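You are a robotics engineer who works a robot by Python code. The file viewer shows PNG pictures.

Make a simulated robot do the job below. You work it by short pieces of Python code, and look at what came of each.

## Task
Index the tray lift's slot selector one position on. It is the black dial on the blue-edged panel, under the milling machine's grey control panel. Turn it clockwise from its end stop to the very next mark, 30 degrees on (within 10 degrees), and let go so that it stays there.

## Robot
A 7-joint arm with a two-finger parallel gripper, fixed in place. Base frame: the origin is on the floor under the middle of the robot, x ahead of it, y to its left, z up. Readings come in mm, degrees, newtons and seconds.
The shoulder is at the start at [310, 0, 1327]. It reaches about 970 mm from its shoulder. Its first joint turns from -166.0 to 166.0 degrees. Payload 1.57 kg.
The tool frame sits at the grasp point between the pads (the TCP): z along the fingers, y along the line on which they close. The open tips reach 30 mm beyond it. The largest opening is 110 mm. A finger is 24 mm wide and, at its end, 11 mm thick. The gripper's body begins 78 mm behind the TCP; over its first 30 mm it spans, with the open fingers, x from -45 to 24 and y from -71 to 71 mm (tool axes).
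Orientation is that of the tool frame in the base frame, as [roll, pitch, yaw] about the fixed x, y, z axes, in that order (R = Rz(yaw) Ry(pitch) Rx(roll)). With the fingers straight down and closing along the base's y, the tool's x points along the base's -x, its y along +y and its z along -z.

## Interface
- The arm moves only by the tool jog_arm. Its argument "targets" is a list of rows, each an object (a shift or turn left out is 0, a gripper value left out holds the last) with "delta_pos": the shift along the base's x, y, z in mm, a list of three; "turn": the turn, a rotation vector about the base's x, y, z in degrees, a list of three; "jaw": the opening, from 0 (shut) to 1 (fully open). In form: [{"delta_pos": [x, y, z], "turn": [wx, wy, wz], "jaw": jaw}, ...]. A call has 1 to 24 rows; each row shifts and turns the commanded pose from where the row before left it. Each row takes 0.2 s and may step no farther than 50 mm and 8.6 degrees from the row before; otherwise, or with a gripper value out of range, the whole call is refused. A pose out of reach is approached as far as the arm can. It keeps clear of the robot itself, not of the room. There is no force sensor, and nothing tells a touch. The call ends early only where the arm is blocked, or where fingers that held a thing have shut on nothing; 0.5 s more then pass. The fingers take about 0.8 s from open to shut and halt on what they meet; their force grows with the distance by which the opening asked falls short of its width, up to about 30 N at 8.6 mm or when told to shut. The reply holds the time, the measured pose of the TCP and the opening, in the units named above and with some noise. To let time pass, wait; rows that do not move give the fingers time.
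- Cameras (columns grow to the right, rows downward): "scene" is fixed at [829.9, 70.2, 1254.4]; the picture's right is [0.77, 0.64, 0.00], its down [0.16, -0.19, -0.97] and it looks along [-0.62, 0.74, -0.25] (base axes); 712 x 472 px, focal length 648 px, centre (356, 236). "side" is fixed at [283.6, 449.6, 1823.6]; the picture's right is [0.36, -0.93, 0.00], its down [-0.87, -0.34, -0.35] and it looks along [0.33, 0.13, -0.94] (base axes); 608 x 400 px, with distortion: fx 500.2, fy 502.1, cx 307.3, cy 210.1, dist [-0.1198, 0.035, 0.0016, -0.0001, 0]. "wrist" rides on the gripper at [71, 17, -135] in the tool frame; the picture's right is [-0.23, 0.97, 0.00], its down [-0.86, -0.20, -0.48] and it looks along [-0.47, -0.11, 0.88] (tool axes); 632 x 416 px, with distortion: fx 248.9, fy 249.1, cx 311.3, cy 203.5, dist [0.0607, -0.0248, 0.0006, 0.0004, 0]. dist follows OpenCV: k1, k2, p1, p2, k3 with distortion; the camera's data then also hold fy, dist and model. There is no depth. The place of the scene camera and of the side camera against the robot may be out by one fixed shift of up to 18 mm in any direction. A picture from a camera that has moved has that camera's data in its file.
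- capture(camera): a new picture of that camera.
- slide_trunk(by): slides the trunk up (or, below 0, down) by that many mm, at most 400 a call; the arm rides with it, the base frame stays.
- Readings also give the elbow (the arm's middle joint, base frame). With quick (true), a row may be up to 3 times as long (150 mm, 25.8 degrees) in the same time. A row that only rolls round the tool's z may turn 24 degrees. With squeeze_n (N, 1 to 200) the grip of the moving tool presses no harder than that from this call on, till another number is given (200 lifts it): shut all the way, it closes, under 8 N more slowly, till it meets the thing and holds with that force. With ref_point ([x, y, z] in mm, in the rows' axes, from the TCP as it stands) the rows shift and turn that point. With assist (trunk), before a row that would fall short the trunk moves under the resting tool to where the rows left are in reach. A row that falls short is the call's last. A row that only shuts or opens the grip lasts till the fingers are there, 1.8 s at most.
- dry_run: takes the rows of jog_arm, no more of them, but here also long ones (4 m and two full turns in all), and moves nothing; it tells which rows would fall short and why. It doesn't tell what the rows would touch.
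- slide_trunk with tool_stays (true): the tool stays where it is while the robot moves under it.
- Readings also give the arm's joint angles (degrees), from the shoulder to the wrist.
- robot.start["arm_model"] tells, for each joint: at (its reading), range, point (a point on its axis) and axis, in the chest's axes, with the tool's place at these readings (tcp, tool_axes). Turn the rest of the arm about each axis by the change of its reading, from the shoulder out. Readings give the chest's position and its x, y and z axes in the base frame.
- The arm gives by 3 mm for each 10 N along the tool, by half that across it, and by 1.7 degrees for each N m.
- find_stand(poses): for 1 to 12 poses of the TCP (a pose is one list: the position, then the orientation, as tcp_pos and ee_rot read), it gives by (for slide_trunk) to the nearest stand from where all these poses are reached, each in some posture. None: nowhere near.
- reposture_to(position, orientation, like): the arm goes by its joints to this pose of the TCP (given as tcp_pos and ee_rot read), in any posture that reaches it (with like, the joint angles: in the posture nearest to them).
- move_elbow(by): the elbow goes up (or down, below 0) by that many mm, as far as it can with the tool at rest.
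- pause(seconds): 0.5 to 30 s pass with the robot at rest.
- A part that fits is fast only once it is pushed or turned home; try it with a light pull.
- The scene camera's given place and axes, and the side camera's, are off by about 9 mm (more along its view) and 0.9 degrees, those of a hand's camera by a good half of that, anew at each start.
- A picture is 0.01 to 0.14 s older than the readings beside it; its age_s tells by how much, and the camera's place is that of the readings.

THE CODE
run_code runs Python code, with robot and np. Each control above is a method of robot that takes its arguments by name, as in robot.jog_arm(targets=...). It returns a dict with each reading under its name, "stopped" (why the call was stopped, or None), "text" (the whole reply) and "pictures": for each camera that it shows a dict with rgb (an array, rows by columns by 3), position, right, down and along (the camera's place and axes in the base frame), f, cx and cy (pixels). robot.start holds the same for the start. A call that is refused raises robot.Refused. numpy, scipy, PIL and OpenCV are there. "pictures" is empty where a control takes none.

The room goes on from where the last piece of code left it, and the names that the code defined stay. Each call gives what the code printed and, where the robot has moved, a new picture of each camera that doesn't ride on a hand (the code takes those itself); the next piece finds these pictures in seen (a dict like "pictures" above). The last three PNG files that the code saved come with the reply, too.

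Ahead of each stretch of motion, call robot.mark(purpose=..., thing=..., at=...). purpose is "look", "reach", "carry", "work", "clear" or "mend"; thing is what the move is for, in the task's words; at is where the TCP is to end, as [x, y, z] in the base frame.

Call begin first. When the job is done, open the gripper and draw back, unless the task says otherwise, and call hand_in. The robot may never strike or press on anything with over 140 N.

Request:
begin()

```text
The code runs in /workdir/runs/start0.
clock: 0.0
tcp_pos: [24.4, 579.2, 1108.4]
ee_rot: [-179.8, 0.0, -179.9]
gripper_width: 109.8
joint angles: [-85.9, 86.5, -79.9, 66.3, -97.4, 97.8, -28.7]
elbow: [298.2, 382.5, 1310.2]
trunk travel left (down, up): [-502.0, 108.0]
chest position: [308.1, 2.8, 1327.7]
chest axes: [[1.0, 0.0004, -0.0001], [-0.0004, 1.0, -0.0014], [0.0001, 0.0014, 1.0]]
at 0 s; pictures: scene, side
```

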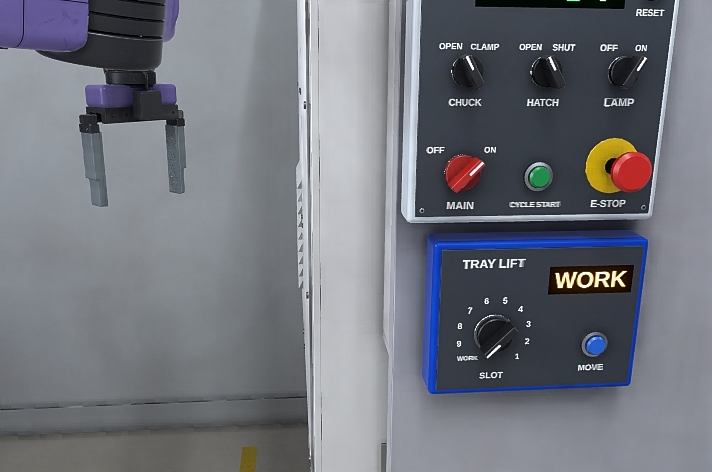

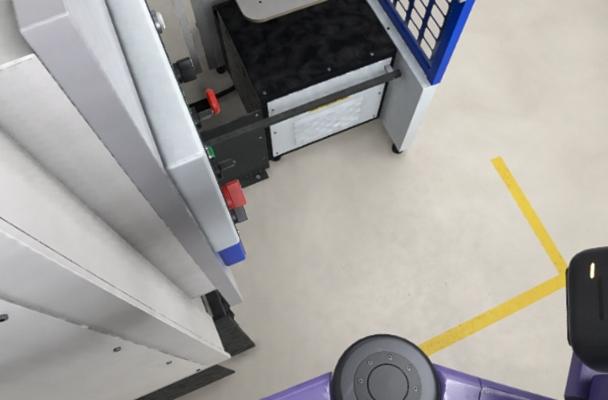

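```python
from PIL import Image
import cv2
print(robot.start.keys())
print(robot.start['text'])
print(robot.start['arm_model'])
P=robot.start['pictures']
for k,v in P.items():
    print(k,{a:b for a,b in v.items() if a!='rgb'})
Image.fromarray(P['scene']['rgb']).crop((410,220,670,410)).resize((1300,950),Image.BICUBIC).save('a.png')
Image.fromarray(P['side']['rgb']).crop((130,0,330,320)).resize((800,1280),Image.BICUBIC).save('b.png')
w=robot.capture(camera='wrist')
print(w['text'])
W=w['pictures']['wrist']
print({a:b for a,b in W.items() if a!='rgb'})
Image.fromarray(W['rgb']).save('c.png')
```

```text
dict_keys(['stopped', 'text', 'clock', 'tcp_pos', 'ee_rot', 'gripper_width', 'joint angles', 'elbow', 'trunk travel left (down, up)', 'chest position', 'chest axes', 'pictures', 'arm_model'])
clock: 0.0
tcp_pos: [24.4, 579.2, 1108.4]
ee_rot: [-179.8, 0.0, -179.9]
gripper_width: 109.8
joint angles: [-85.9, 86.5, -79.9, 66.3, -97.4, 97.8, -28.7]
elbow: [298.2, 382.5, 1310.2]
trunk travel left (down, up): [-502.0, 108.0]
chest position: [308.1, 2.8, 1327.7]
chest axes: [[1.0, 0.0004, -0.0001], [-0.0004, 1.0, -0.0014], [0.0001, 0.0014, 1.0]]
{'at': [-85.9, 86.47, -79.91, 66.26, -97.35, 97.76, -28.68], 'range': [[-164.0, 164.0], [-84.0, 124.0], [-147.0, 147.0], [2.0, 147.0], [-164.0, 164.0], [-115.0, 115.0], [-172.0, 172.0]], 'point': [[-0.1, -2.1, 100.8], [-0.1, -1.9, 0.8], [8.0, 112.1, -6.1], [-10.2, 381.1, -15.5], [-86.9, 465.9, -5.6], [-286.9, 575.2, 25.7], [-286.9, 575.3, -44.3]], 'axis': [[0.0001, 0.0014, -1.0], [0.9974, -0.0715, 0.0], [0.0714, 0.9956, -0.0601], [0.1789, 0.0465, 0.9828], [-0.8695, 0.4748, 0.1358], [-0.4794, -0.8776, -0.0014], [0.0, 0.0016, -1.0]], 'slides': [False, False, False, False, False, False, False], 'tcp': [-286.9, 575.6, -217.3], 'tool_axes': [[-1.0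, -0.0006, 0.0], [-0.0006, 1.0, 0.0016], [0.0, 0.0016, -1.0]]}
scene {'position': array([ 829.9,   70.2, 1254.4]), 'right': array([0.7659, 0.643 , 0.    ]), 'down': array([ 0.1625, -0.1935, -0.9676]), 'along': array([-0.6221,  0.741 , -0.2527]), 'f': 648.4, 'cx': 356.0, 'cy': 236.0, 'age_s': 0.068}
wrist {'position': array([ -48.1,  596.2, 1242.9]), 'right': array([ 0.2253,  0.9743, -0.0012]), 'down': array([ 0.8559, -0.1973,  0.4781]), 'along': array([ 0.4656, -0.1087, -0.8783]), 'f': 248.9, 'cx': 311.3, 'cy': 203.5, 'fy': 249.1, 'dist': array([ 0.0607, -0.0248,  0.0006,  0.0004,  0.    ]), 'model': 'radial', 'age_s': 0.07}
side {'position': array([ 283.6,  449.6, 1823.6]), 'right': array([ 0.3598, -0.933 ,  0.    ]), 'down': array([-0.8746, -0.3372, -0.3484]), 'along': array([ 0.3251,  0.1254, -0.9373]), 'f': 500.2, 'cx': 307.3, 'cy': 210.1, 'fy': 502.1, 'dist': array([-1.198e-01,  3.500e-02,  1.600e-03, -1.000e-04,  0.000e+00]), 'model': 'radial', 'age_s': 0.094}
taken
{'position': array([ -48.1,  596.2, 1242.9]), 'right': array([ 0.2253,  0.9743, -0.0012]), 'down': array([ 0.8559, -0.1973,  0.4781]), 'along': array([ 0.4656, -0.1087, -0.8783]), 'f': 248.9, 'cx': 311.3, 'cy': 203.5, 'fy': 249.1, 'dist': array([ 0.0607, -0.0248,  0.0006,  0.0004,  0.    ]), 'model': 'radial', 'age_s': 0.07}
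at 0 s; pictures: a.png, b.png, c.png
```

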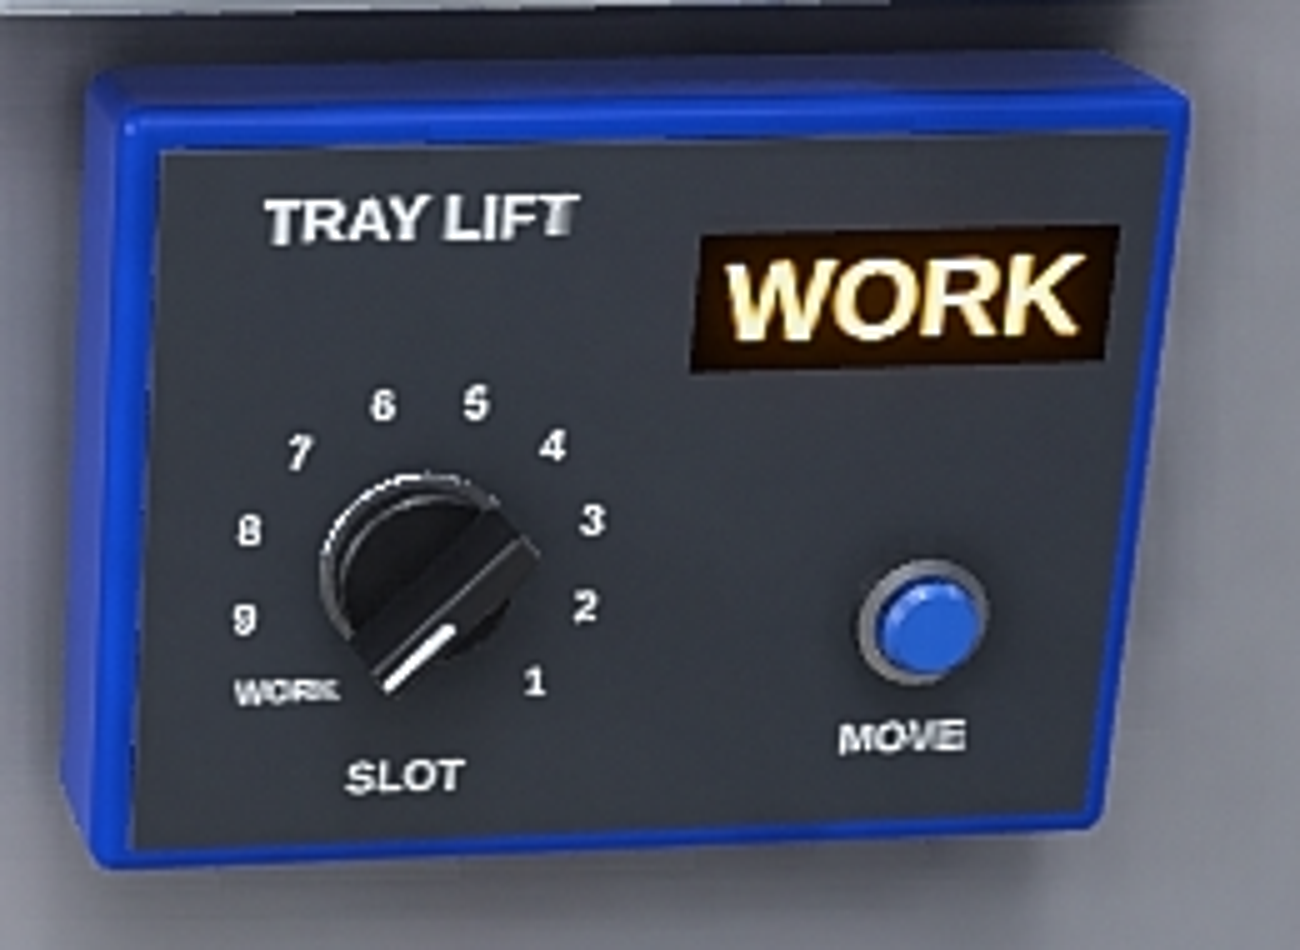

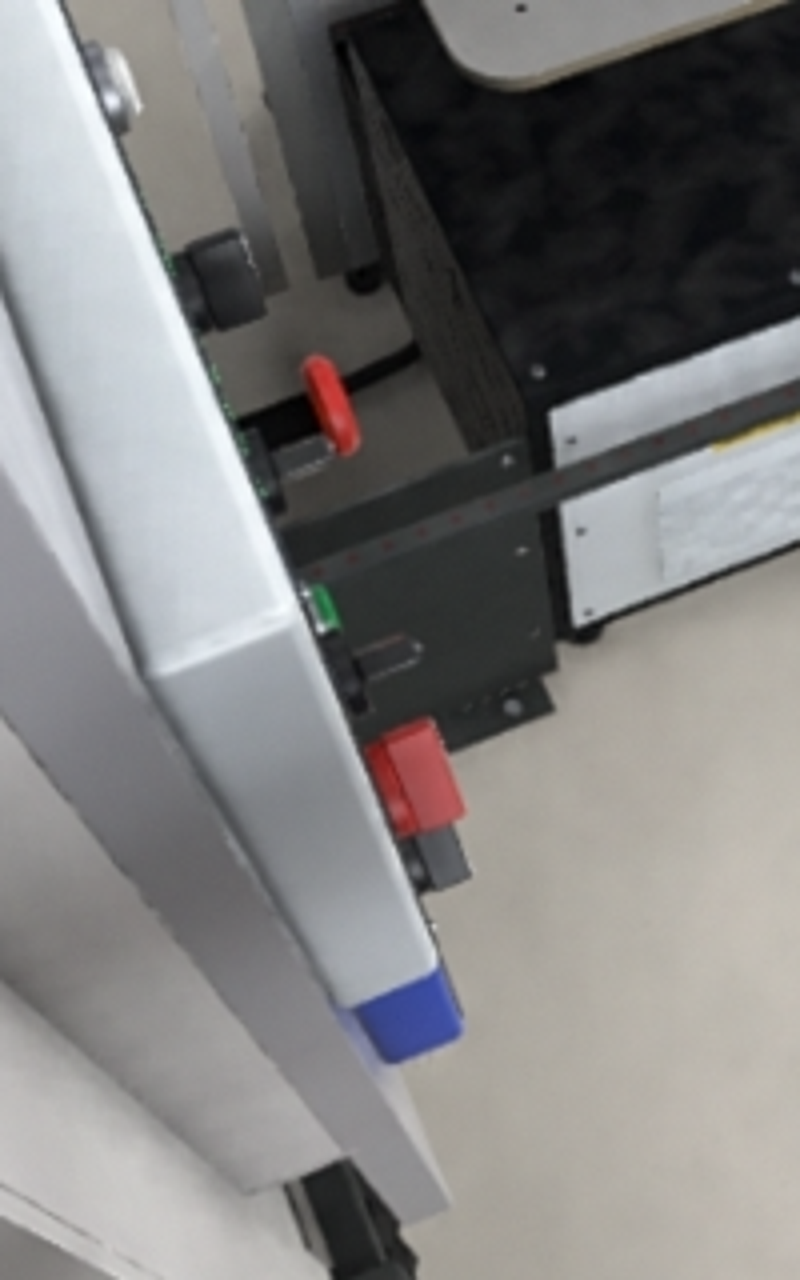

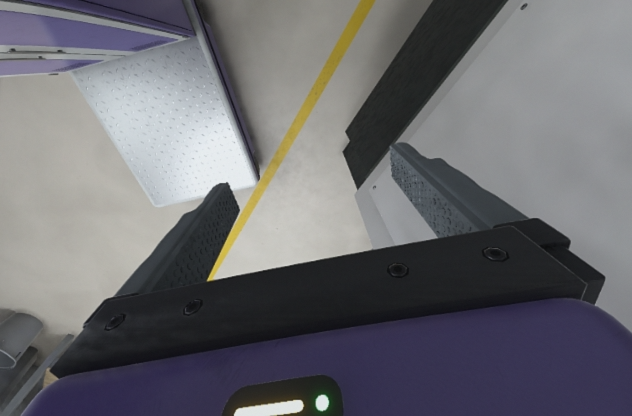

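```python
def ray(c,u,v):
    K=np.array([[c['f'],0,c['cx']],[0,c.get('fy',c['f']),c['cy']],[0,0,1.]])
    d=c.get('dist',np.zeros(5))
    p=cv2.undistortPointsIter(np.array([[[u,v]]],float),K,np.array(d,float),None,None,(3,100,1e-9))[0,0]
    r=p[0]*np.array(c['right'])+p[1]*np.array(c['down'])+np.array(c['along'])
    return np.array(c['position'],float),r/np.linalg.norm(r)
def proj(c,X):
    X=np.atleast_2d(np.array(X,float))
    K=np.array([[c['f'],0,c['cx']],[0,c.get('fy',c['f']),c['cy']],[0,0,1.]])
    d=np.array(c.get('dist',np.zeros(5)),float)
    Rm=np.array([c['right'],c['down'],c['along']])
    Y=(X-c['position'])@Rm.T
    return cv2.projectPoints(Y,np.zeros(3),np.zeros(3),K,d)[0][:,0]
def tri(rs):
    A=np.zeros((3,3));b=np.zeros(3)
    for o,d in rs:
        M=np.eye(3)-np.outer(d,d);A+=M;b+=M@o
    X=np.linalg.solve(A,b)
    return X,[round(float(np.linalg.norm(np.cross(X-o,d))),1) for o,d in rs]
S=P['scene'];D=P['side']
np.set_printoptions(precision=3,suppress=True)
for n,a,b in [('dial top',(501,342.5),(245.3,213)),('estop',(632,172),(215,100)),('green',(540,177),(212,151.5)),('red',(469,175),(242,191.5)),('blue BL',(430,392),(245.5,257)),('grey BL',(412,220),(239,242))]:
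    print(n,tri([ray(S,*a),ray(D,*b)]))
# panel direction from horizontal edges
def hdir(c,a,b):
    n=np.cross(ray(c,*a)[1],ray(c,*b)[1]);d=np.cross(n,[0,0,1]);d/=np.linalg.norm(d);return d,np.degrees(np.arctan2(d[1],d[0]))
f=lambda x,y:(410+x/5-.5,220+y/5-.5)
print(hdir(S,f(162,152),f(1170,130)),hdir(S,f(132,850),f(1085,811)),hdir(S,(416,216),(648,213)))
g=lambda x,y:(130+x/4-.5,y/4-.5)
print(hdir(D,g(60,0),g(297,610)))
Image.fromarray(S['rgb']).resize((1424,944),Image.BICUBIC).save('a.png')
Image.fromarray(D['rgb']).resize((1520,1000),Image.BICUBIC).save('b.png')
```

```text
dial top (array([533.977, 667.278, 966.857]), [0.9, 0.9])
estop (array([ 631.216,  738.539, 1154.889]), [3.6, 3.6])
green (array([ 550.575,  706.89 , 1145.573]), [4.7, 4.7])
red (array([ 506.242,  636.474, 1151.129]), [3.7, 3.7])
blue BL (array([467.7  , 644.488, 896.462]), [7.5, 7.5])
grey BL (array([ 447.523,  622.597, 1098.189]), [3.2, 3.2])
(array([-0.713, -0.701,  0.   ]), np.float64(-135.46789092241644)) (array([-0.709, -0.705,  0.   ]), np.float64(-135.17851740698666)) (array([-0.728, -0.686,  0.   ]), np.float64(-136.68165025555834))
(array([ 0.712,  0.702, -0.   ]), np.float64(44.58556856848741))
at 0 s; pictures: a.png, b.png
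```

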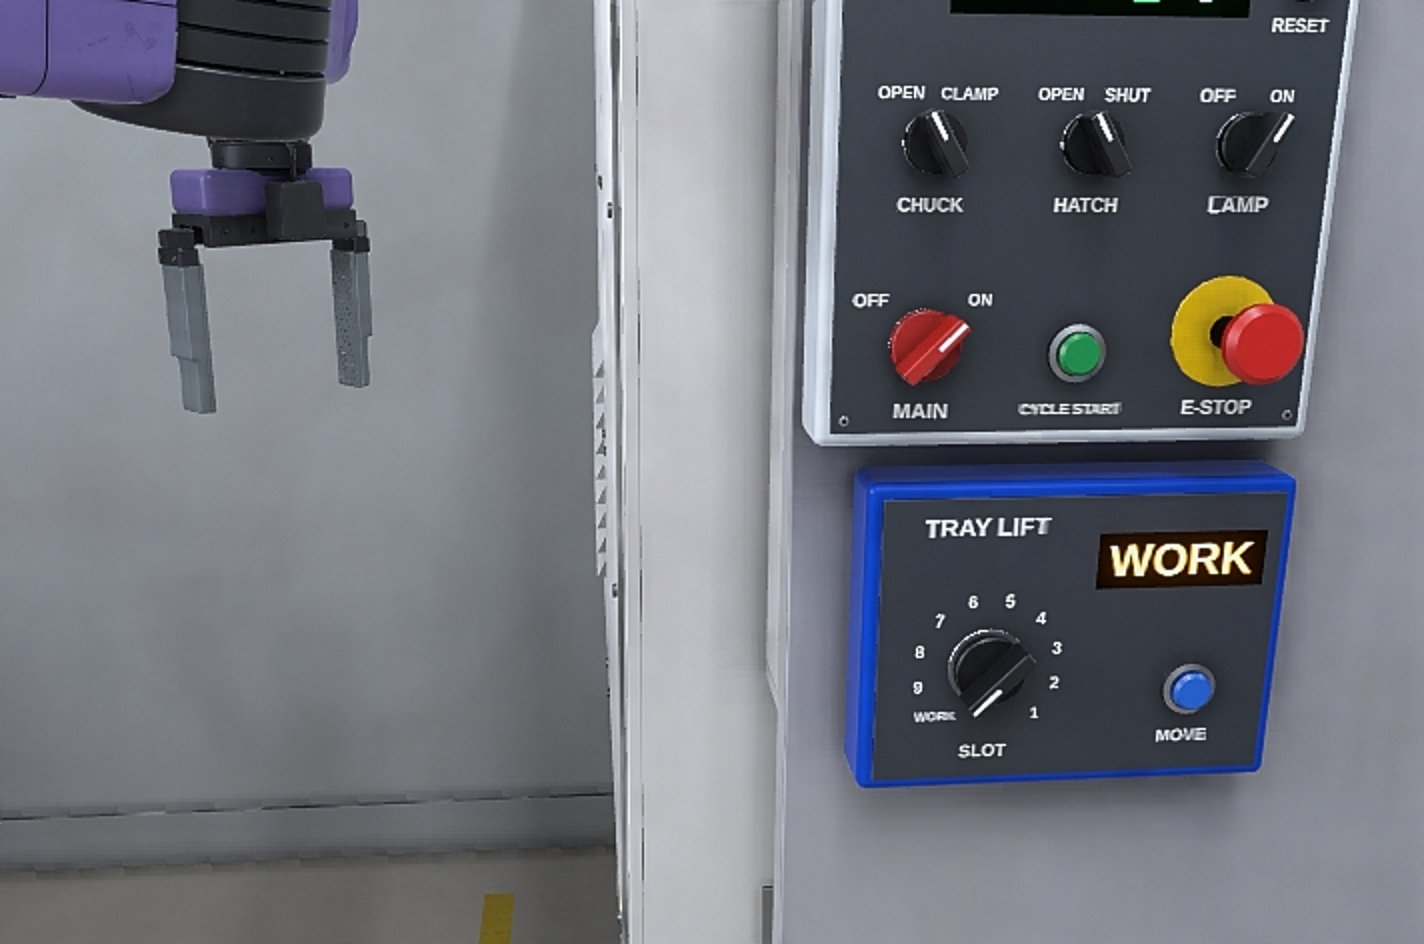

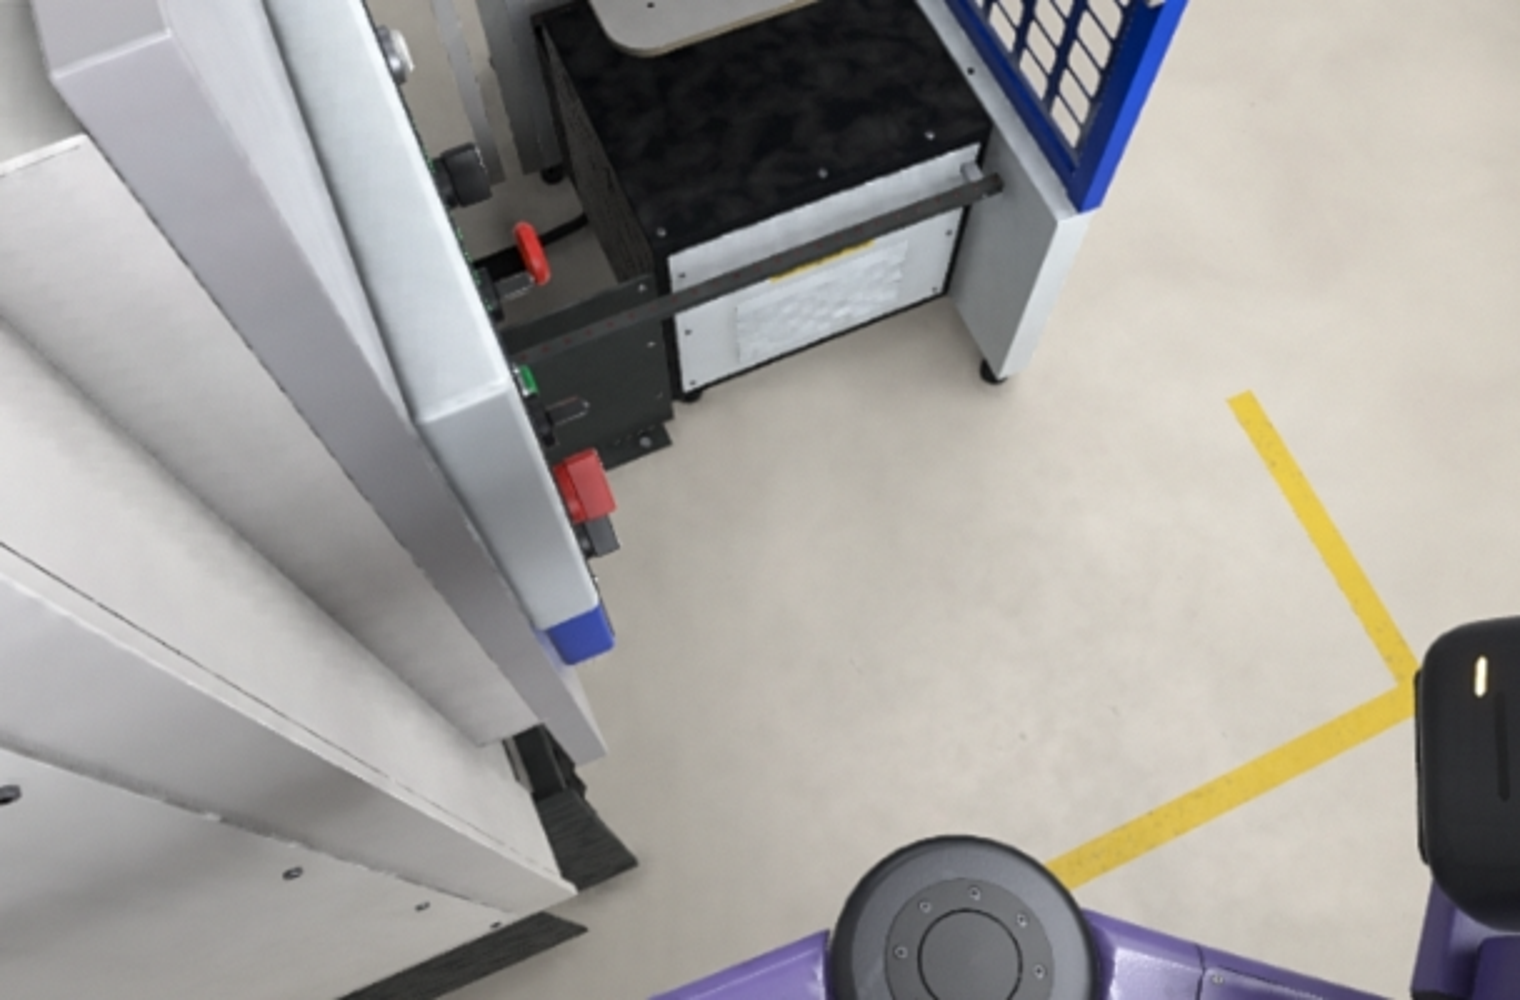

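```python
from scipy.spatial.transform import Rotation as Rot, Slerp
def onplane(c,u,v,p0,n):
    o,d=ray(c,u,v);n=np.array(n,float);return o+d*((np.array(p0)-o)@n)/(d@n)
a=np.radians(44.7)
r_=np.array([np.cos(a),np.sin(a),0]);u_=np.array([0,0,1.]);n_=np.array([np.sin(a),-np.cos(a),0])
top=np.array([534,667.3,966.9])
for nme,p in [('machine foot',(636/2.5,863/2.5)),('fence foot',(995/2.5,378/2.5)),('lift foot',(690/2.5,400/2.5))]:
    print(nme,onplane(D,*p,[0,0,0],[0,0,1]))
# vertical edges: side px with scene column plane
def vplane(c,a,b):
    n=np.cross(ray(c,*a)[1],ray(c,*b)[1]);return c['position'],n/np.linalg.norm(n)
print('door edge',onplane(D,607/2.5,752/2.5,*vplane(S,(395,250),(393,450))),onplane(D,170/2.5,32/2.5,*vplane(S,(395,250),(393,450))))
print('corner',onplane(D,575/2.5,890/2.5,*vplane(S,(312,100),(320,450))),onplane(D,0,318/2.5,*vplane(S,(312,100),(320,450))))
print('fingers',proj(S,[[24.4,579.2-60,1078],[24.4,579.2+60,1078]]))
def Rtool(th):
    t=np.radians(th);x=np.sin(t)*r_+np.cos(t)*u_;z=-n_;return Rot.from_matrix(np.column_stack([x,np.cross(z,x),z]))
def pose(p,R): return [float(x) for x in p]+[float(x) for x in R.as_euler('xyz',degrees=True)]
for th in (45,-135):
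    print(robot.find_stand(poses=[pose(top+n_*100,Rtool(th)),pose(top+n_*12,Rtool(th)),pose(top+n_*12,Rtool(th+30))])['text'])
# bar size
for p in [(372,672),(392,697),(522,536),(541,555)]:
    q=onplane(S,*f(*p),top,n_)-top;print(q@r_,q@u_)
```

```text
machine foot [370.813 685.451   0.   ]
fence foot [1288.884  439.46    -0.   ]
lift foot [1071.676  889.337    0.   ]
door edge [408.785 643.208 777.259] [ 410.331  633.143 1624.612]
corner [296.018 630.913 728.922] [ 327.406  589.824 1667.077]
fingers [[113.713 201.239]
 [187.707 188.87 ]]
by: -300.0
by: -300.0
-19.086669841506453 -12.970372209648076
-14.358574575402587 -19.031594915620076
12.176427060479392 17.512836026668197
16.64298116161166 12.977222021892771
at 0 s; pictures: scene, side
```

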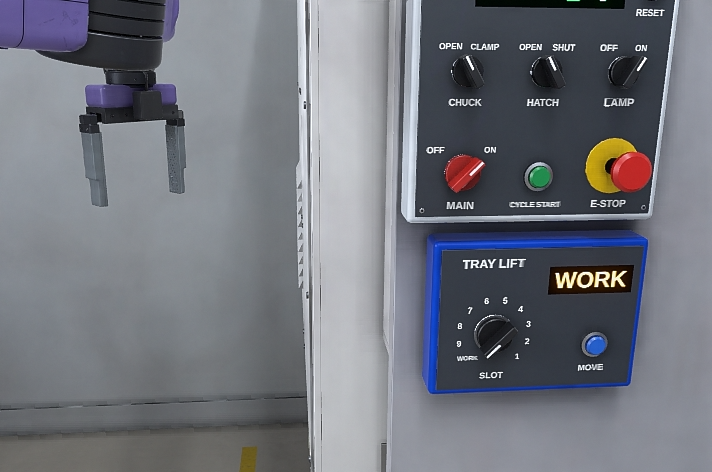

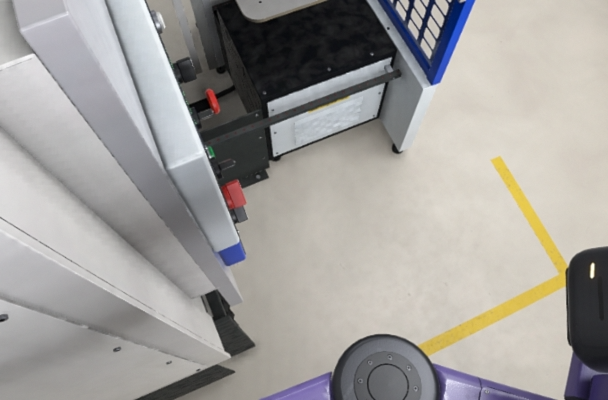

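```python
M=robot.start['arm_model'];q0=np.array(M['at']);rng=np.array(M['range'])
def fk(q):
    R=np.eye(3);t=np.zeros(3);pts=[];ax=[]
    for i in range(7):
        p=np.array(M['point'][i]);a=np.array(M['axis'][i]);a=a/np.linalg.norm(a)
        pts.append(R@p+t);ax.append(R@a)
        Ri=Rot.from_rotvec(a*np.radians(q[i]-q0[i])).as_matrix()
        t=t+R@(p-Ri@p);R=R@Ri
    return R@np.array(M['tcp'])+t,R@np.array(M['tool_axes']).T,np.array(pts),np.array(ax)
def ik(q,p,R):
    q=q.copy()
    for _ in range(60):
        x,Rm,pts,ax=fk(q)
        e=np.r_[(p-x)/300,(R*Rot.from_matrix(Rm).inv()).as_rotvec()]
        J=np.vstack([np.cross(ax,x-pts).T/300,ax.T])
        q=np.clip(q+np.degrees(J.T@np.linalg.solve(J@J.T+1e-3*np.eye(6),e)),rng[:,0],rng[:,1])
    return q,np.linalg.norm(e)
from scipy.interpolate import CubicSpline
R0=Rot.from_euler('xyz',robot.start['ee_rot'],degrees=True)
def plan(p0,R0,pg,Rg,N=22):
    L=243
    w0=p0-R0.apply([0,0,L]);wg=pg-Rg.apply([0,0,L])
    k=np.array([w0,[150,440,0],[320,365,0],[560,365,0],wg])
    s=np.r_[0,np.cumsum(np.linalg.norm(np.diff(k[:,:2],axis=0),axis=1))];s/=s[-1]
    k[:,2]=w0[2]+(wg[2]-w0[2])*s
    cs=CubicSpline(s,k,bc_type='natural');sl=Slerp([0,1],Rot.concatenate([R0,Rg]))
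    out=[]
    for t in np.linspace(0,1,N+1)[1:]:
        R=sl(t);out.append((cs(t)+R.apply([0,0,L]),R))
    return out
corner=np.array([315,590.])
def dm(p):
    d=p[:2]-corner;a=d@n_[:2];b=-d@r_[:2]
    return np.hypot(max(a,0),max(b,0))
for dz in (-300,):
  for th in (45,-135):
    ch=np.array(robot.start['chest position'])+[0,0,dz]
    path=plan(np.array(robot.start['tcp_pos'])+[0,0,dz],R0,top+n_*110,Rtool(th))
    path+=[(top+n_*12,Rtool(th)),(top+n_*12,Rtool(th+30))]
    q=q0.copy();print(dz,th)
    for i,(p,R) in enumerate(path):
        q,e=ik(q,p-ch,R);pts=fk(q)[2]+ch
        if i%2==1 or i>20: print(p.round(),q.round(),round(e,3),'elb',pts[3].round(),'clear tip/wrist/elbow',round(dm(p+R.apply([0,0,30]))),round(dm(pts[5])),round(dm(pts[3])))
```

```text
-300 45
[ 34. 520. 804.] [-75.  81. -77.  89. -97.  94. -12.] 0.0 elb [373. 375. 977.] clear tip/wrist/elbow 252 223 222
[ 50. 470. 805.] [-65.  75. -76. 106. -99.  90.   0.] 0.0 elb [432. 353. 942.] clear tip/wrist/elbow 279 226 264
[ 77. 435. 811.] [ -55.   70.  -75.  119. -101.   86.    8.] 0.0 elb [486. 318. 905.] clear tip/wrist/elbow 286 217 322
[117. 415. 822.] [ -43.   63.  -74.  128. -101.   83.   11.] 0.0 elb [534. 265. 868.] clear tip/wrist/elbow 273 215 392
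[167. 411. 838.] [-31.  57. -72. 132. -99.  80.   8.] 0.0 elb [569. 203. 833.] clear tip/wrist/elbow 241 227 463
[225. 422. 857.] [-21.  52. -69. 131. -93.  78.   3.] 0.0 elb [585. 145. 806.] clear tip/wrist/elbow 195 252 520
[289. 444. 879.] [-14.  49. -64. 126. -86.  77.  -2.] 0.0 elb [589. 108. 790.] clear tip/wrist/elbow 144 288 554
[361. 474. 901.] [-12.  48. -59. 117. -79.  76.  -7.] 0.0 elb [591.  93. 787.] clear tip/wrist/elbow 104 331 569
[438. 511. 924.] [-12.  49. -53. 105. -72.  74. -10.] 0.0 elb [598.  96. 796.] clear tip/wrist/elbow 114 374 569
[521. 550. 947.] [-15.  52. -47.  90. -66.  73. -14.] 0.0 elb [608. 112. 817.] clear tip/wrist/elbow 144 414 560
[611. 589. 967.] [-20.  58. -41.  70. -60.  73. -19.] 0.0 elb [618. 141. 852.] clear tip/wrist/elbow 179 452 541
[542. 659. 967.] [-28.  59. -43.  70. -63.  64. -18.] 0.0 elb [596. 187. 856.] clear tip/wrist/elbow 81 354 491
[542. 659. 967.] [-27.  60. -47.  70. -59.  63.  11.] 0.0 elb [602. 182. 862.] clear tip/wrist/elbow 81 354 499
-300 -135
[ 70. 555. 804.] [ -74.   85.  -82.   89. -103.   94.  -26.] 0.0 elb [ 378.  377. 1002.] clear tip/wrist/elbow 196 223 222
[116. 536. 804.] [ -63.   85.  -84.  106. -110.   91.  -26.] 0.0 elb [445. 358. 998.] clear tip/wrist/elbow 174 226 266
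[166. 523. 811.] [ -52.   85.  -86.  119. -118.   87.  -29.] 0.0 elb [511. 325. 996.] clear tip/wrist/elbow 145 217 329
[223. 520. 822.] [ -40.   84.  -88.  128. -125.   80.  -37.] 0.0 elb [575. 274. 991.] clear tip/wrist/elbow 105 215 409
[281. 525. 838.] [ -27.   83.  -89.  132. -130.   69.  -49.] 0.0 elb [629. 206. 984.] clear tip/wrist/elbow 60 227 496
[339. 535. 857.] [ -15.   82.  -90.  131. -130.   54.  -65.] 0.0 elb [664. 135. 978.] clear tip/wrist/elbow 36 252 573
[395. 549. 878.] [  -6.   84.  -92.  126. -123.   36.  -83.] 0.0 elb [681.  80. 988.] clear tip/wrist/elbow 61 288 628
[450. 563. 901.] [  -3.   97. -102.  117.  -92.    8. -116.] 0.0 elb [ 685.   58. 1067.] clear tip/wrist/elbow 87 331 648
[504. 576. 924.] [  -1.   81.  -89.  105.  -52.   25. -172.] 0.0 elb [685.  43. 969.] clear tip/wrist/elbow 114 374 660
[557. 585. 946.] [ -22.   48.  -35.   90.  -82.   71. -172.] 0.074 elb [582. 136. 796.] clear tip/wrist/elbow 144 414 527
[611. 589. 967.] [ -43.   52.    2.   70.  -90.   94. -172.] 0.37 elb [547. 218. 821.] clear tip/wrist/elbow 179 452 438
[542. 659. 967.] [ -48.   52.   -4.   70.  -90.   83. -172.] 0.373 elb [524. 242. 823.] clear tip/wrist/elbow 81 354 405
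[542. 659. 967.] [ -48.   52.   -4.   70.  -90.   83. -163.] 0.0 elb [524. 243. 823.] clear tip/wrist/elbow 81 354 405
at 0 s; pictures: none, as the robot has not moved
```

```python
def plan(p0,R0,pg,Rg,N=22):
    L=243
    w0=p0-R0.apply([0,0,L]);wg=pg-Rg.apply([0,0,L])
    k=np.array([w0,[145,435,0],[320,355,0],[570,340,0],wg])
    s=np.r_[0,np.cumsum(np.linalg.norm(np.diff(k[:,:2],axis=0),axis=1))];s/=s[-1]
    k[:,2]=w0[2]+(wg[2]-w0[2])*s
    cs=CubicSpline(s,k,bc_type='natural');sl=Slerp([0,1],Rot.concatenate([R0,Rg]))
    v=np.ones(N);v[:2]=[.45,.8];v[-4:]=[.9,.75,.55,.3]
    out=[]
    for t in np.clip(np.cumsum(v)/v.sum(),0,1):
        R=sl(t);out.append((cs(t)+R.apply([0,0,L]),R))
    return out
def rows(p0,R0,path,jaws=None):
    o=[]
    for i,(p,R) in enumerate(path):
        d={'delta_pos':[float(x) for x in p-p0],'turn':[float(x) for x in (R*R0.inv()).as_rotvec(degrees=True)]}
        if jaws is not None and jaws[i] is not None:d['jaw']=float(jaws[i])
        o.append(d);p0,R0=p,R
    return o
p0=np.array(robot.start['tcp_pos'])+[0,0,-300]
path=plan(p0,R0,top+n_*110,Rtool(45),24)
rw=rows(p0,R0,path)
print(max(np.linalg.norm(x['delta_pos']) for x in rw),max(np.linalg.norm(x['turn']) for x in rw))
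for p,R in path[::2]:
    t=p+R.apply([0,0,30]);w=p-R.apply([0,0,243])
    print(p.round(),'tip r,n',round((t[:2]-corner)@r_[:2]),round((t[:2]-corner)@n_[:2]),'wrist',round(dm(w)))
print(robot.dry_run(targets=rw+rows(*path[-1],[(top+n_*12,Rtool(45)),(top+n_*12,Rtool(75))]))['text'])
```

```text
49.58734982459791 5.527902429848572
[ 26. 564. 807.] tip r,n -224 -186 wrist 217
[ 34. 509. 803.] tip r,n -261 -144 wrist 228
[ 50. 457. 805.] tip r,n -288 -100 wrist 232
[ 80. 423. 813.] tip r,n -292 -58 wrist 223
[123. 406. 825.] tip r,n -275 -19 wrist 224
[177. 401. 841.] tip r,n -241 19 wrist 242
[239. 407. 861.] tip r,n -193 54 wrist 275
[307. 425. 883.] tip r,n -131 86 wrist 317
[381. 456. 906.] tip r,n -55 114 wrist 362
[459. 499. 930.] tip r,n 34 137 wrist 400
[540. 547. 951.] tip r,n 127 159 wrist 430
[598. 581. 964.] tip r,n 194 175 wrist 448
Traceback (most recent call last):
  File "code5", line 28, in <module>
    print(robot.dry_run(targets=rw+rows(*path[-1],[(top+n_*12,Rtool(45)),(top+n_*12,Rtool(75))]))['text'])
          ~~~~~~~~~~~~~^^^^^^^^^^^^^^^^^^^^^^^^^^^^^^^^^^^^^^^^^^^^^^^^^^^^^^^^^^^^^^^^^^^^^^^^^^
Refused: the rows must be a list of 1 to 24 entries
at 0 s; pictures: none, as the robot has not moved
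```

```python
print(robot.dry_run(targets=rows(p0,R0,path[1::2]+[(top+n_*12,Rtool(45)),(top+n_*12,Rtool(75))]))['text'])
print(robot.dry_run(targets=rw)['text'])
```

```text
every row is in reach
every row is in reach
at 0 s; pictures: scene, side
```

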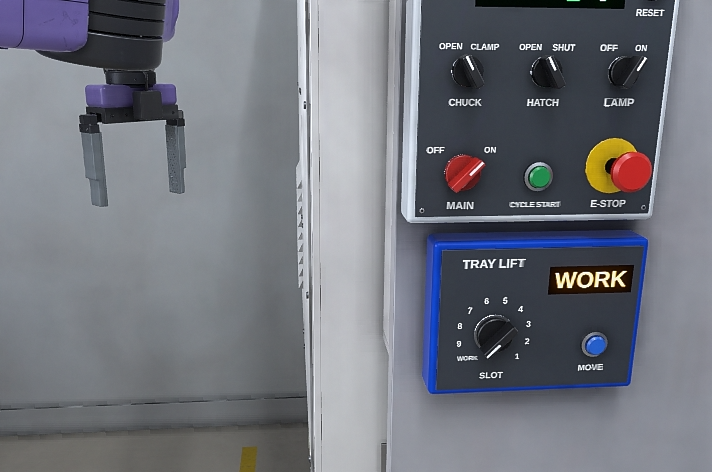

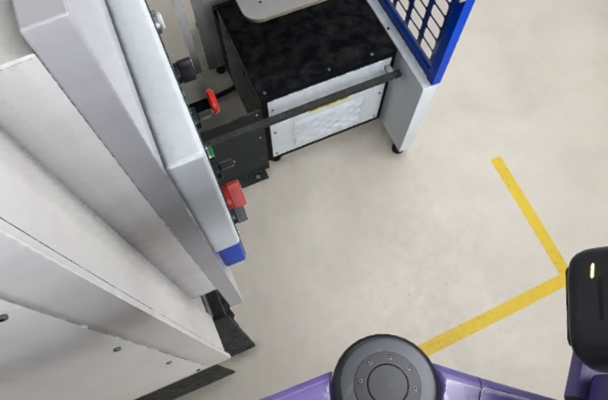

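```python
pre=top+n_*110
robot.mark(purpose='reach',thing="tray lift's slot selector",at=[float(x) for x in pre])
r=robot.slide_trunk(by=-300);print(r['text'])
if r['stopped'] is None and np.linalg.norm(np.array(r['tcp_pos'])-p0)<10:
    jaws=[None]*24;jaws[10]=0.36
    r=robot.jog_arm(targets=rows(p0,R0,path,jaws));print(r['text'])
    W1=robot.capture(camera='wrist')['pictures']['wrist'];r1=r
    Image.fromarray(W1['rgb']).resize((1580,1040),Image.BICUBIC).save('a.png')
```

```text
clock: 3.9
tcp_pos: [23.6, 578.4, 808.0]
ee_rot: [-179.7, 0.0, -179.9]
gripper_width: 109.8
joint angles: [-86.0, 86.7, -80.2, 66.0, -96.9, 97.6, -28.8]
elbow: [299.0, 380.2, 1010.8]
trunk travel left (down, up): [-202.0, 408.0]
chest position: [309.9, 2.1, 1026.0]
chest axes: [[1.0, 0.0, -0.0001], [0.0, 1.0, -0.0014], [0.0001, 0.0014, 1.0]]
clock: 9.2
tcp_pos: [610.8, 586.9, 964.6]
ee_rot: [-90.0, -44.9, 44.8]
gripper_width: 39.7
joint angles: [-20.6, 57.1, -39.7, 71.4, -61.6, 73.7, -17.7]
elbow: [615.6, 142.3, 844.6]
joints allow a turn about the tool's z of: [250.0, -160.0]
trunk travel left (down, up): [-202.0, 408.0]
chest position: [310.8, 0.7, 1027.0]
chest axes: [[1.0, 0.0, -0.0007], [0.0, 1.0, -0.0009], [0.0007, 0.0009, 1.0]]
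at 9 s; pictures: scene, side, a.png
```

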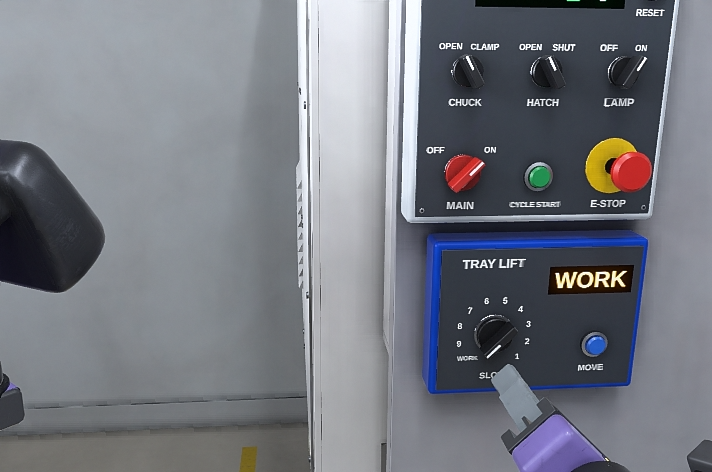

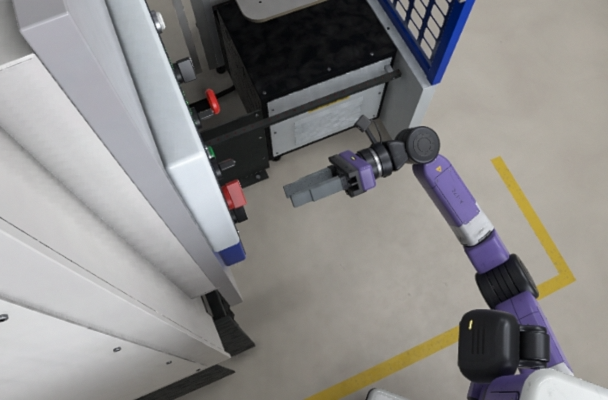

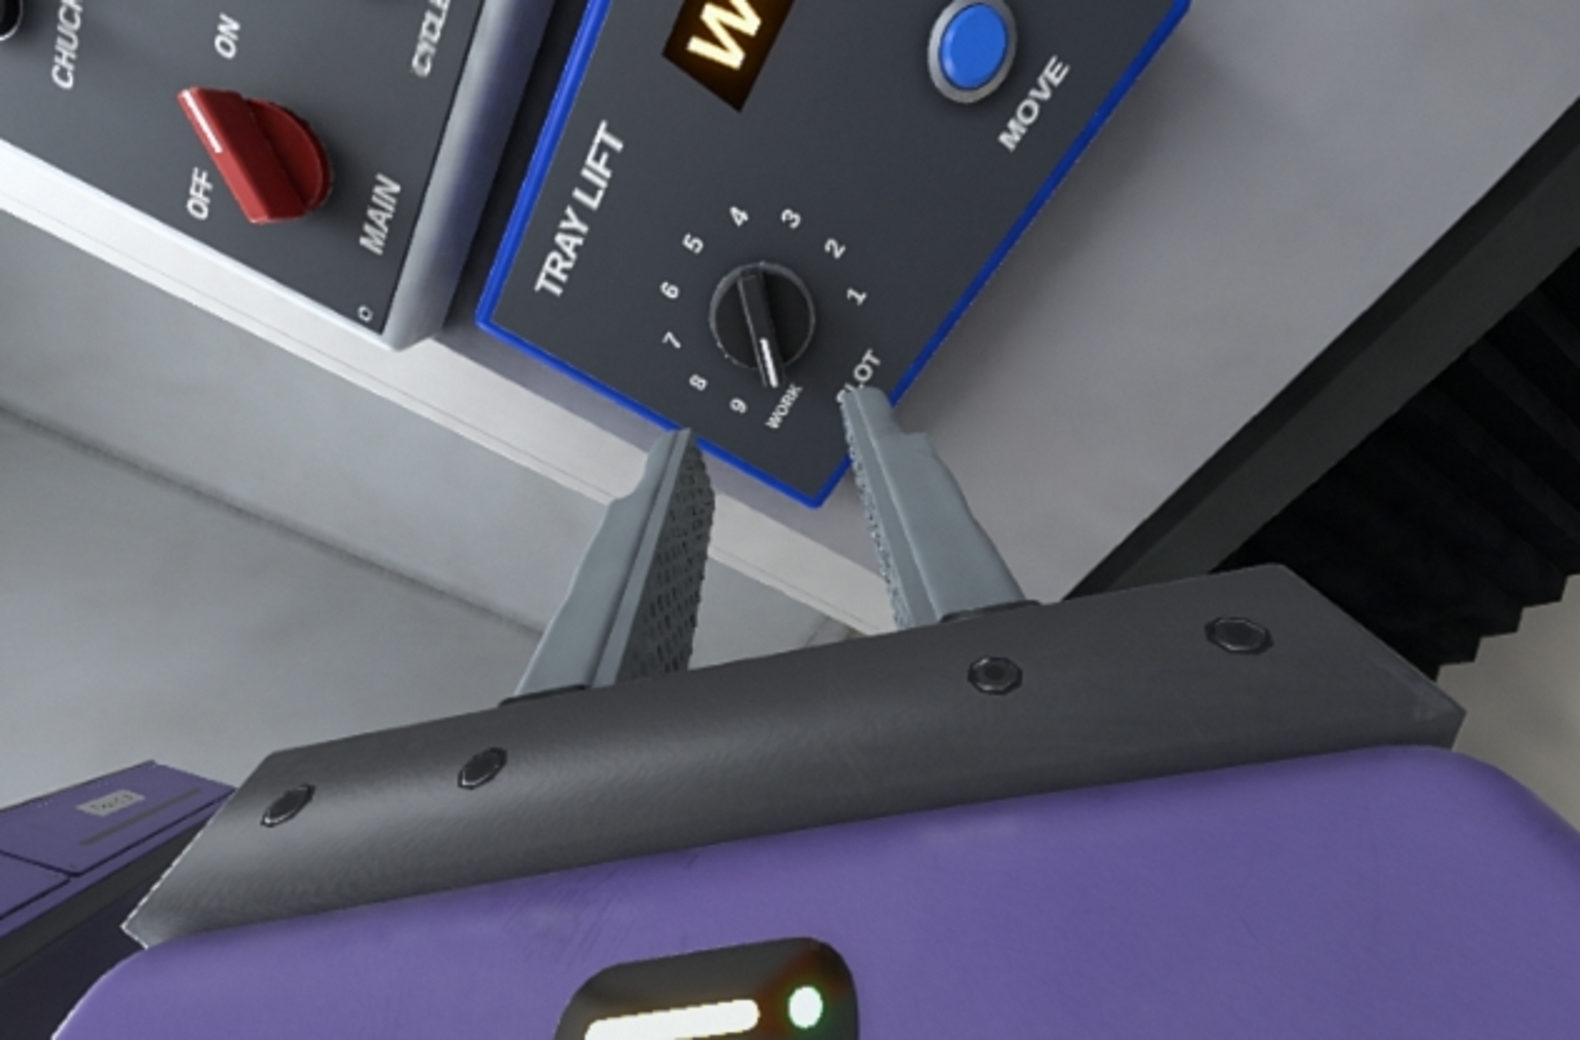

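```python
def avg(cam,n=6):
    L=[robot.capture(camera=cam)['pictures'][cam] for _ in range(n)]
    c=dict(L[0]);c['rgb']=np.mean([x['rgb'].astype(float) for x in L],0).round().astype(np.uint8)
    for k in ('position','right','down','along'):c[k]=np.mean([x[k] for x in L],0)
    return c
def crop(c,box,s,name,gam=1):
    im=(255*(c['rgb']/255.)**gam).astype(np.uint8)
    Image.fromarray(im).crop(box).resize(((box[2]-box[0])*s,(box[3]-box[1])*s),Image.BICUBIC).save(name)
W1=avg('wrist');D1=avg('side');S1=avg('scene')
crop(W1,(240,70,390,210),8,'a.png',.7)
crop(D1,(210,160,350,270),10,'b.png',.8)
crop(S1,(440,285,570,425),8,'c.png',.7)
print({a:b for a,b in W1.items() if a!='rgb'})
```

```text
{'position': array([ 750.8,  534.9, 1003.4]), 'right': array([ 0.374,  0.37 , -0.85 ]), 'down': array([-0.195, -0.865, -0.462]), 'along': array([-0.907,  0.339, -0.252]), 'f': 248.9, 'cx': 311.3, 'cy': 203.5, 'fy': 249.1, 'dist': array([ 0.061, -0.025,  0.001,  0.   ,  0.   ]), 'model': 'radial', 'age_s': 0.087}
at 9 s; pictures: a.png, b.png, c.png
```

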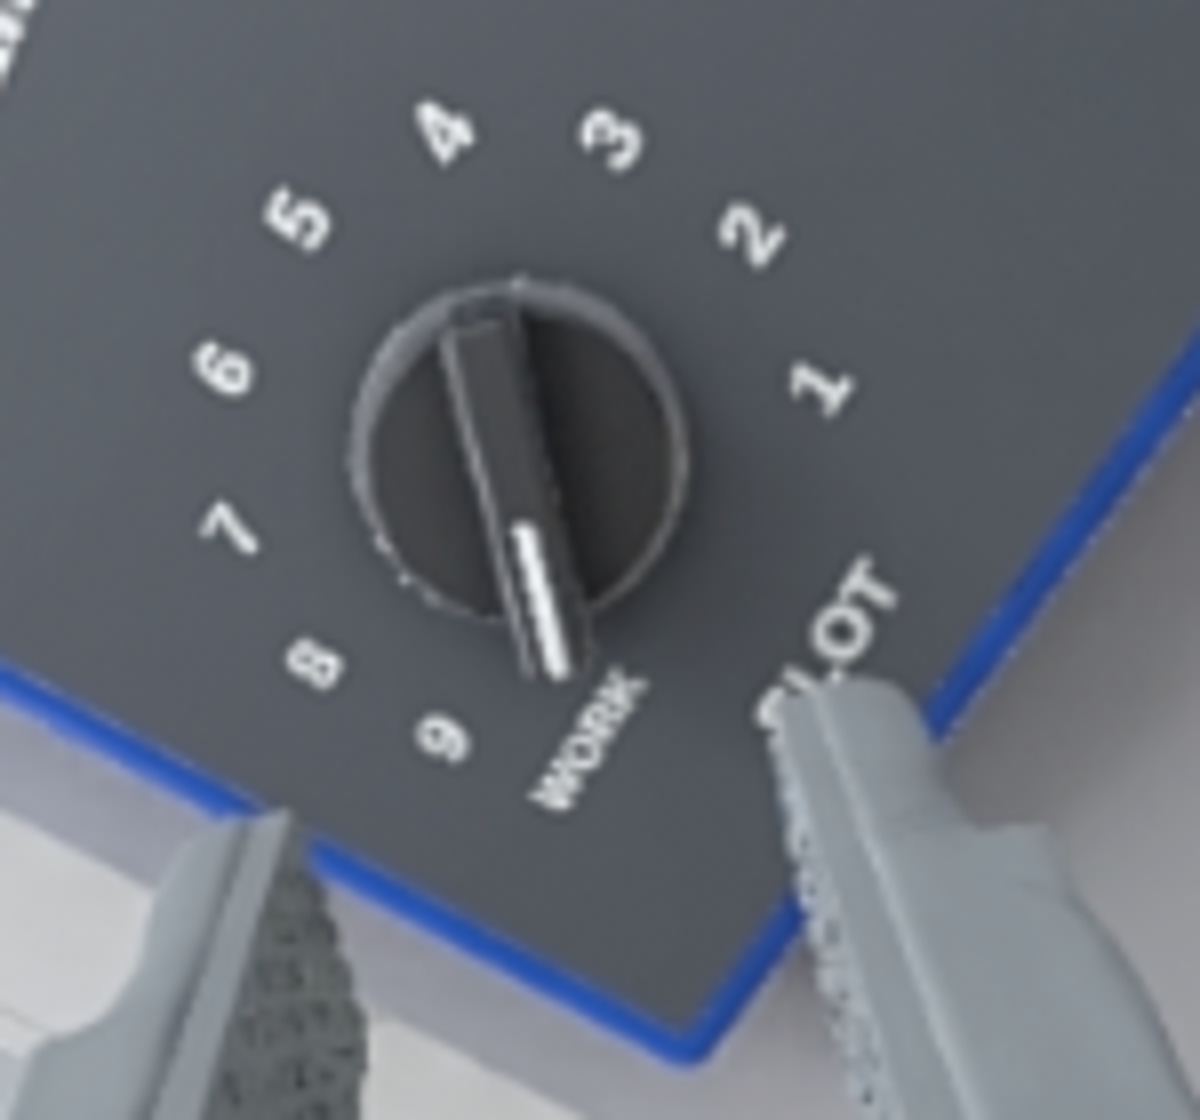

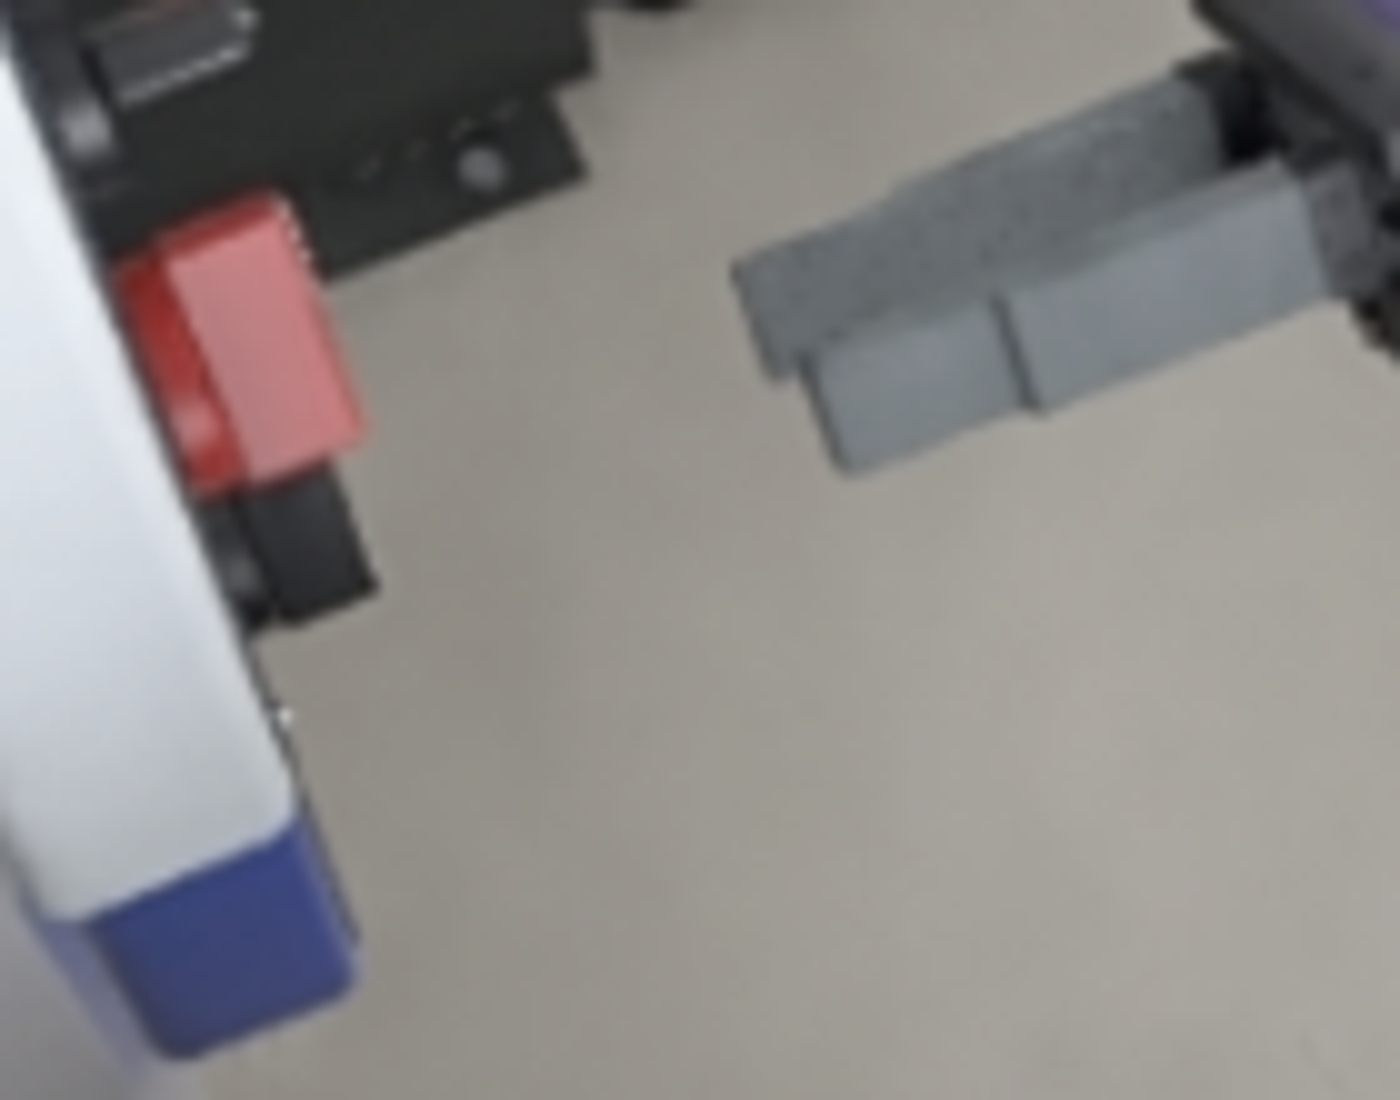

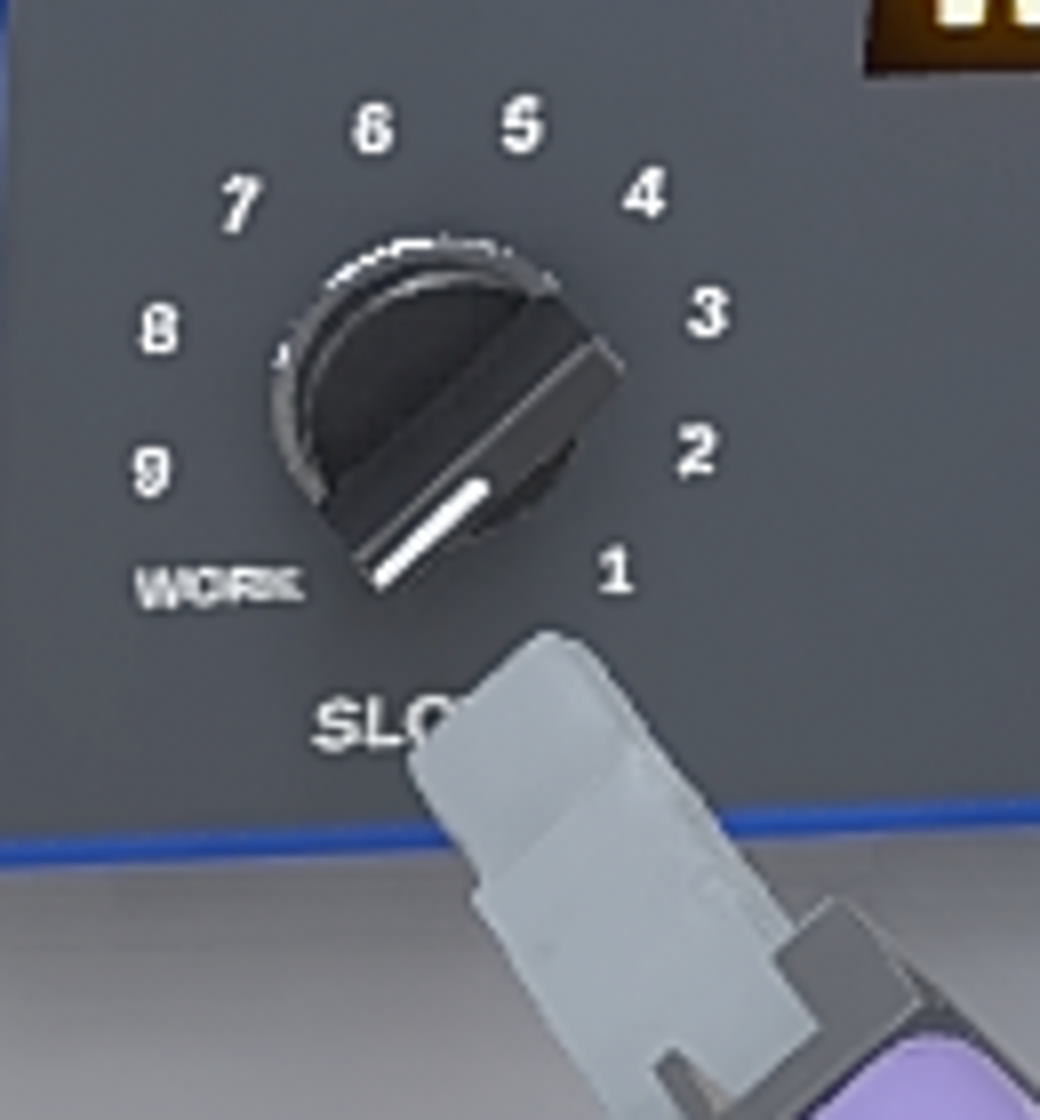

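```python
def TR(r): return np.array(r['tcp_pos']),Rot.from_euler('xyz',r['ee_rot'],degrees=True)
def tips(w): return np.array([[sx*12,sy*(w/2+t),30] for sy in(-1,1) for t in(0,11) for sx in(1,-1)])
def over(c,box,s,name,X,gam=.8):
    im=(255*(c['rgb']/255.)**gam).astype(np.uint8)
    im=np.array(Image.fromarray(im).crop(box).resize(((box[2]-box[0])*s,(box[3]-box[1])*s),Image.BICUBIC))
    for i,uv in enumerate(proj(c,X)):
        p=tuple(int(x) for x in ((uv-box[:2]+.5)*s).round());cv2.circle(im,p,4,(0,255,0),-1);cv2.putText(im,str(i),(p[0]+5,p[1]-5),0,.6,(255,255,0),1)
    Image.fromarray(im).save(name)
p1,R1=TR(r1)
X=p1+R1.apply(tips(39.7))
over(W1,(240,70,390,210),8,'a.png',np.vstack([X,top]))
over(D1,(210,160,350,270),10,'b.png',np.vstack([X,top]))
ps,Rs=TR(robot.start)
over(W,(180,120,480,240),5,'c.png',ps+Rs.apply(tips(109.8)))
print((proj(S1,X)-[440,285]+.5)*8)
```

```text
[[651.022 586.598]
 [502.64  722.577]
 [591.091 528.272]
 [442.367 665.1  ]
 [863.173 793.071]
 [716.024 926.062]
 [920.834 849.188]
 [774.025 981.373]]
at 9 s; pictures: a.png, b.png, c.png
```

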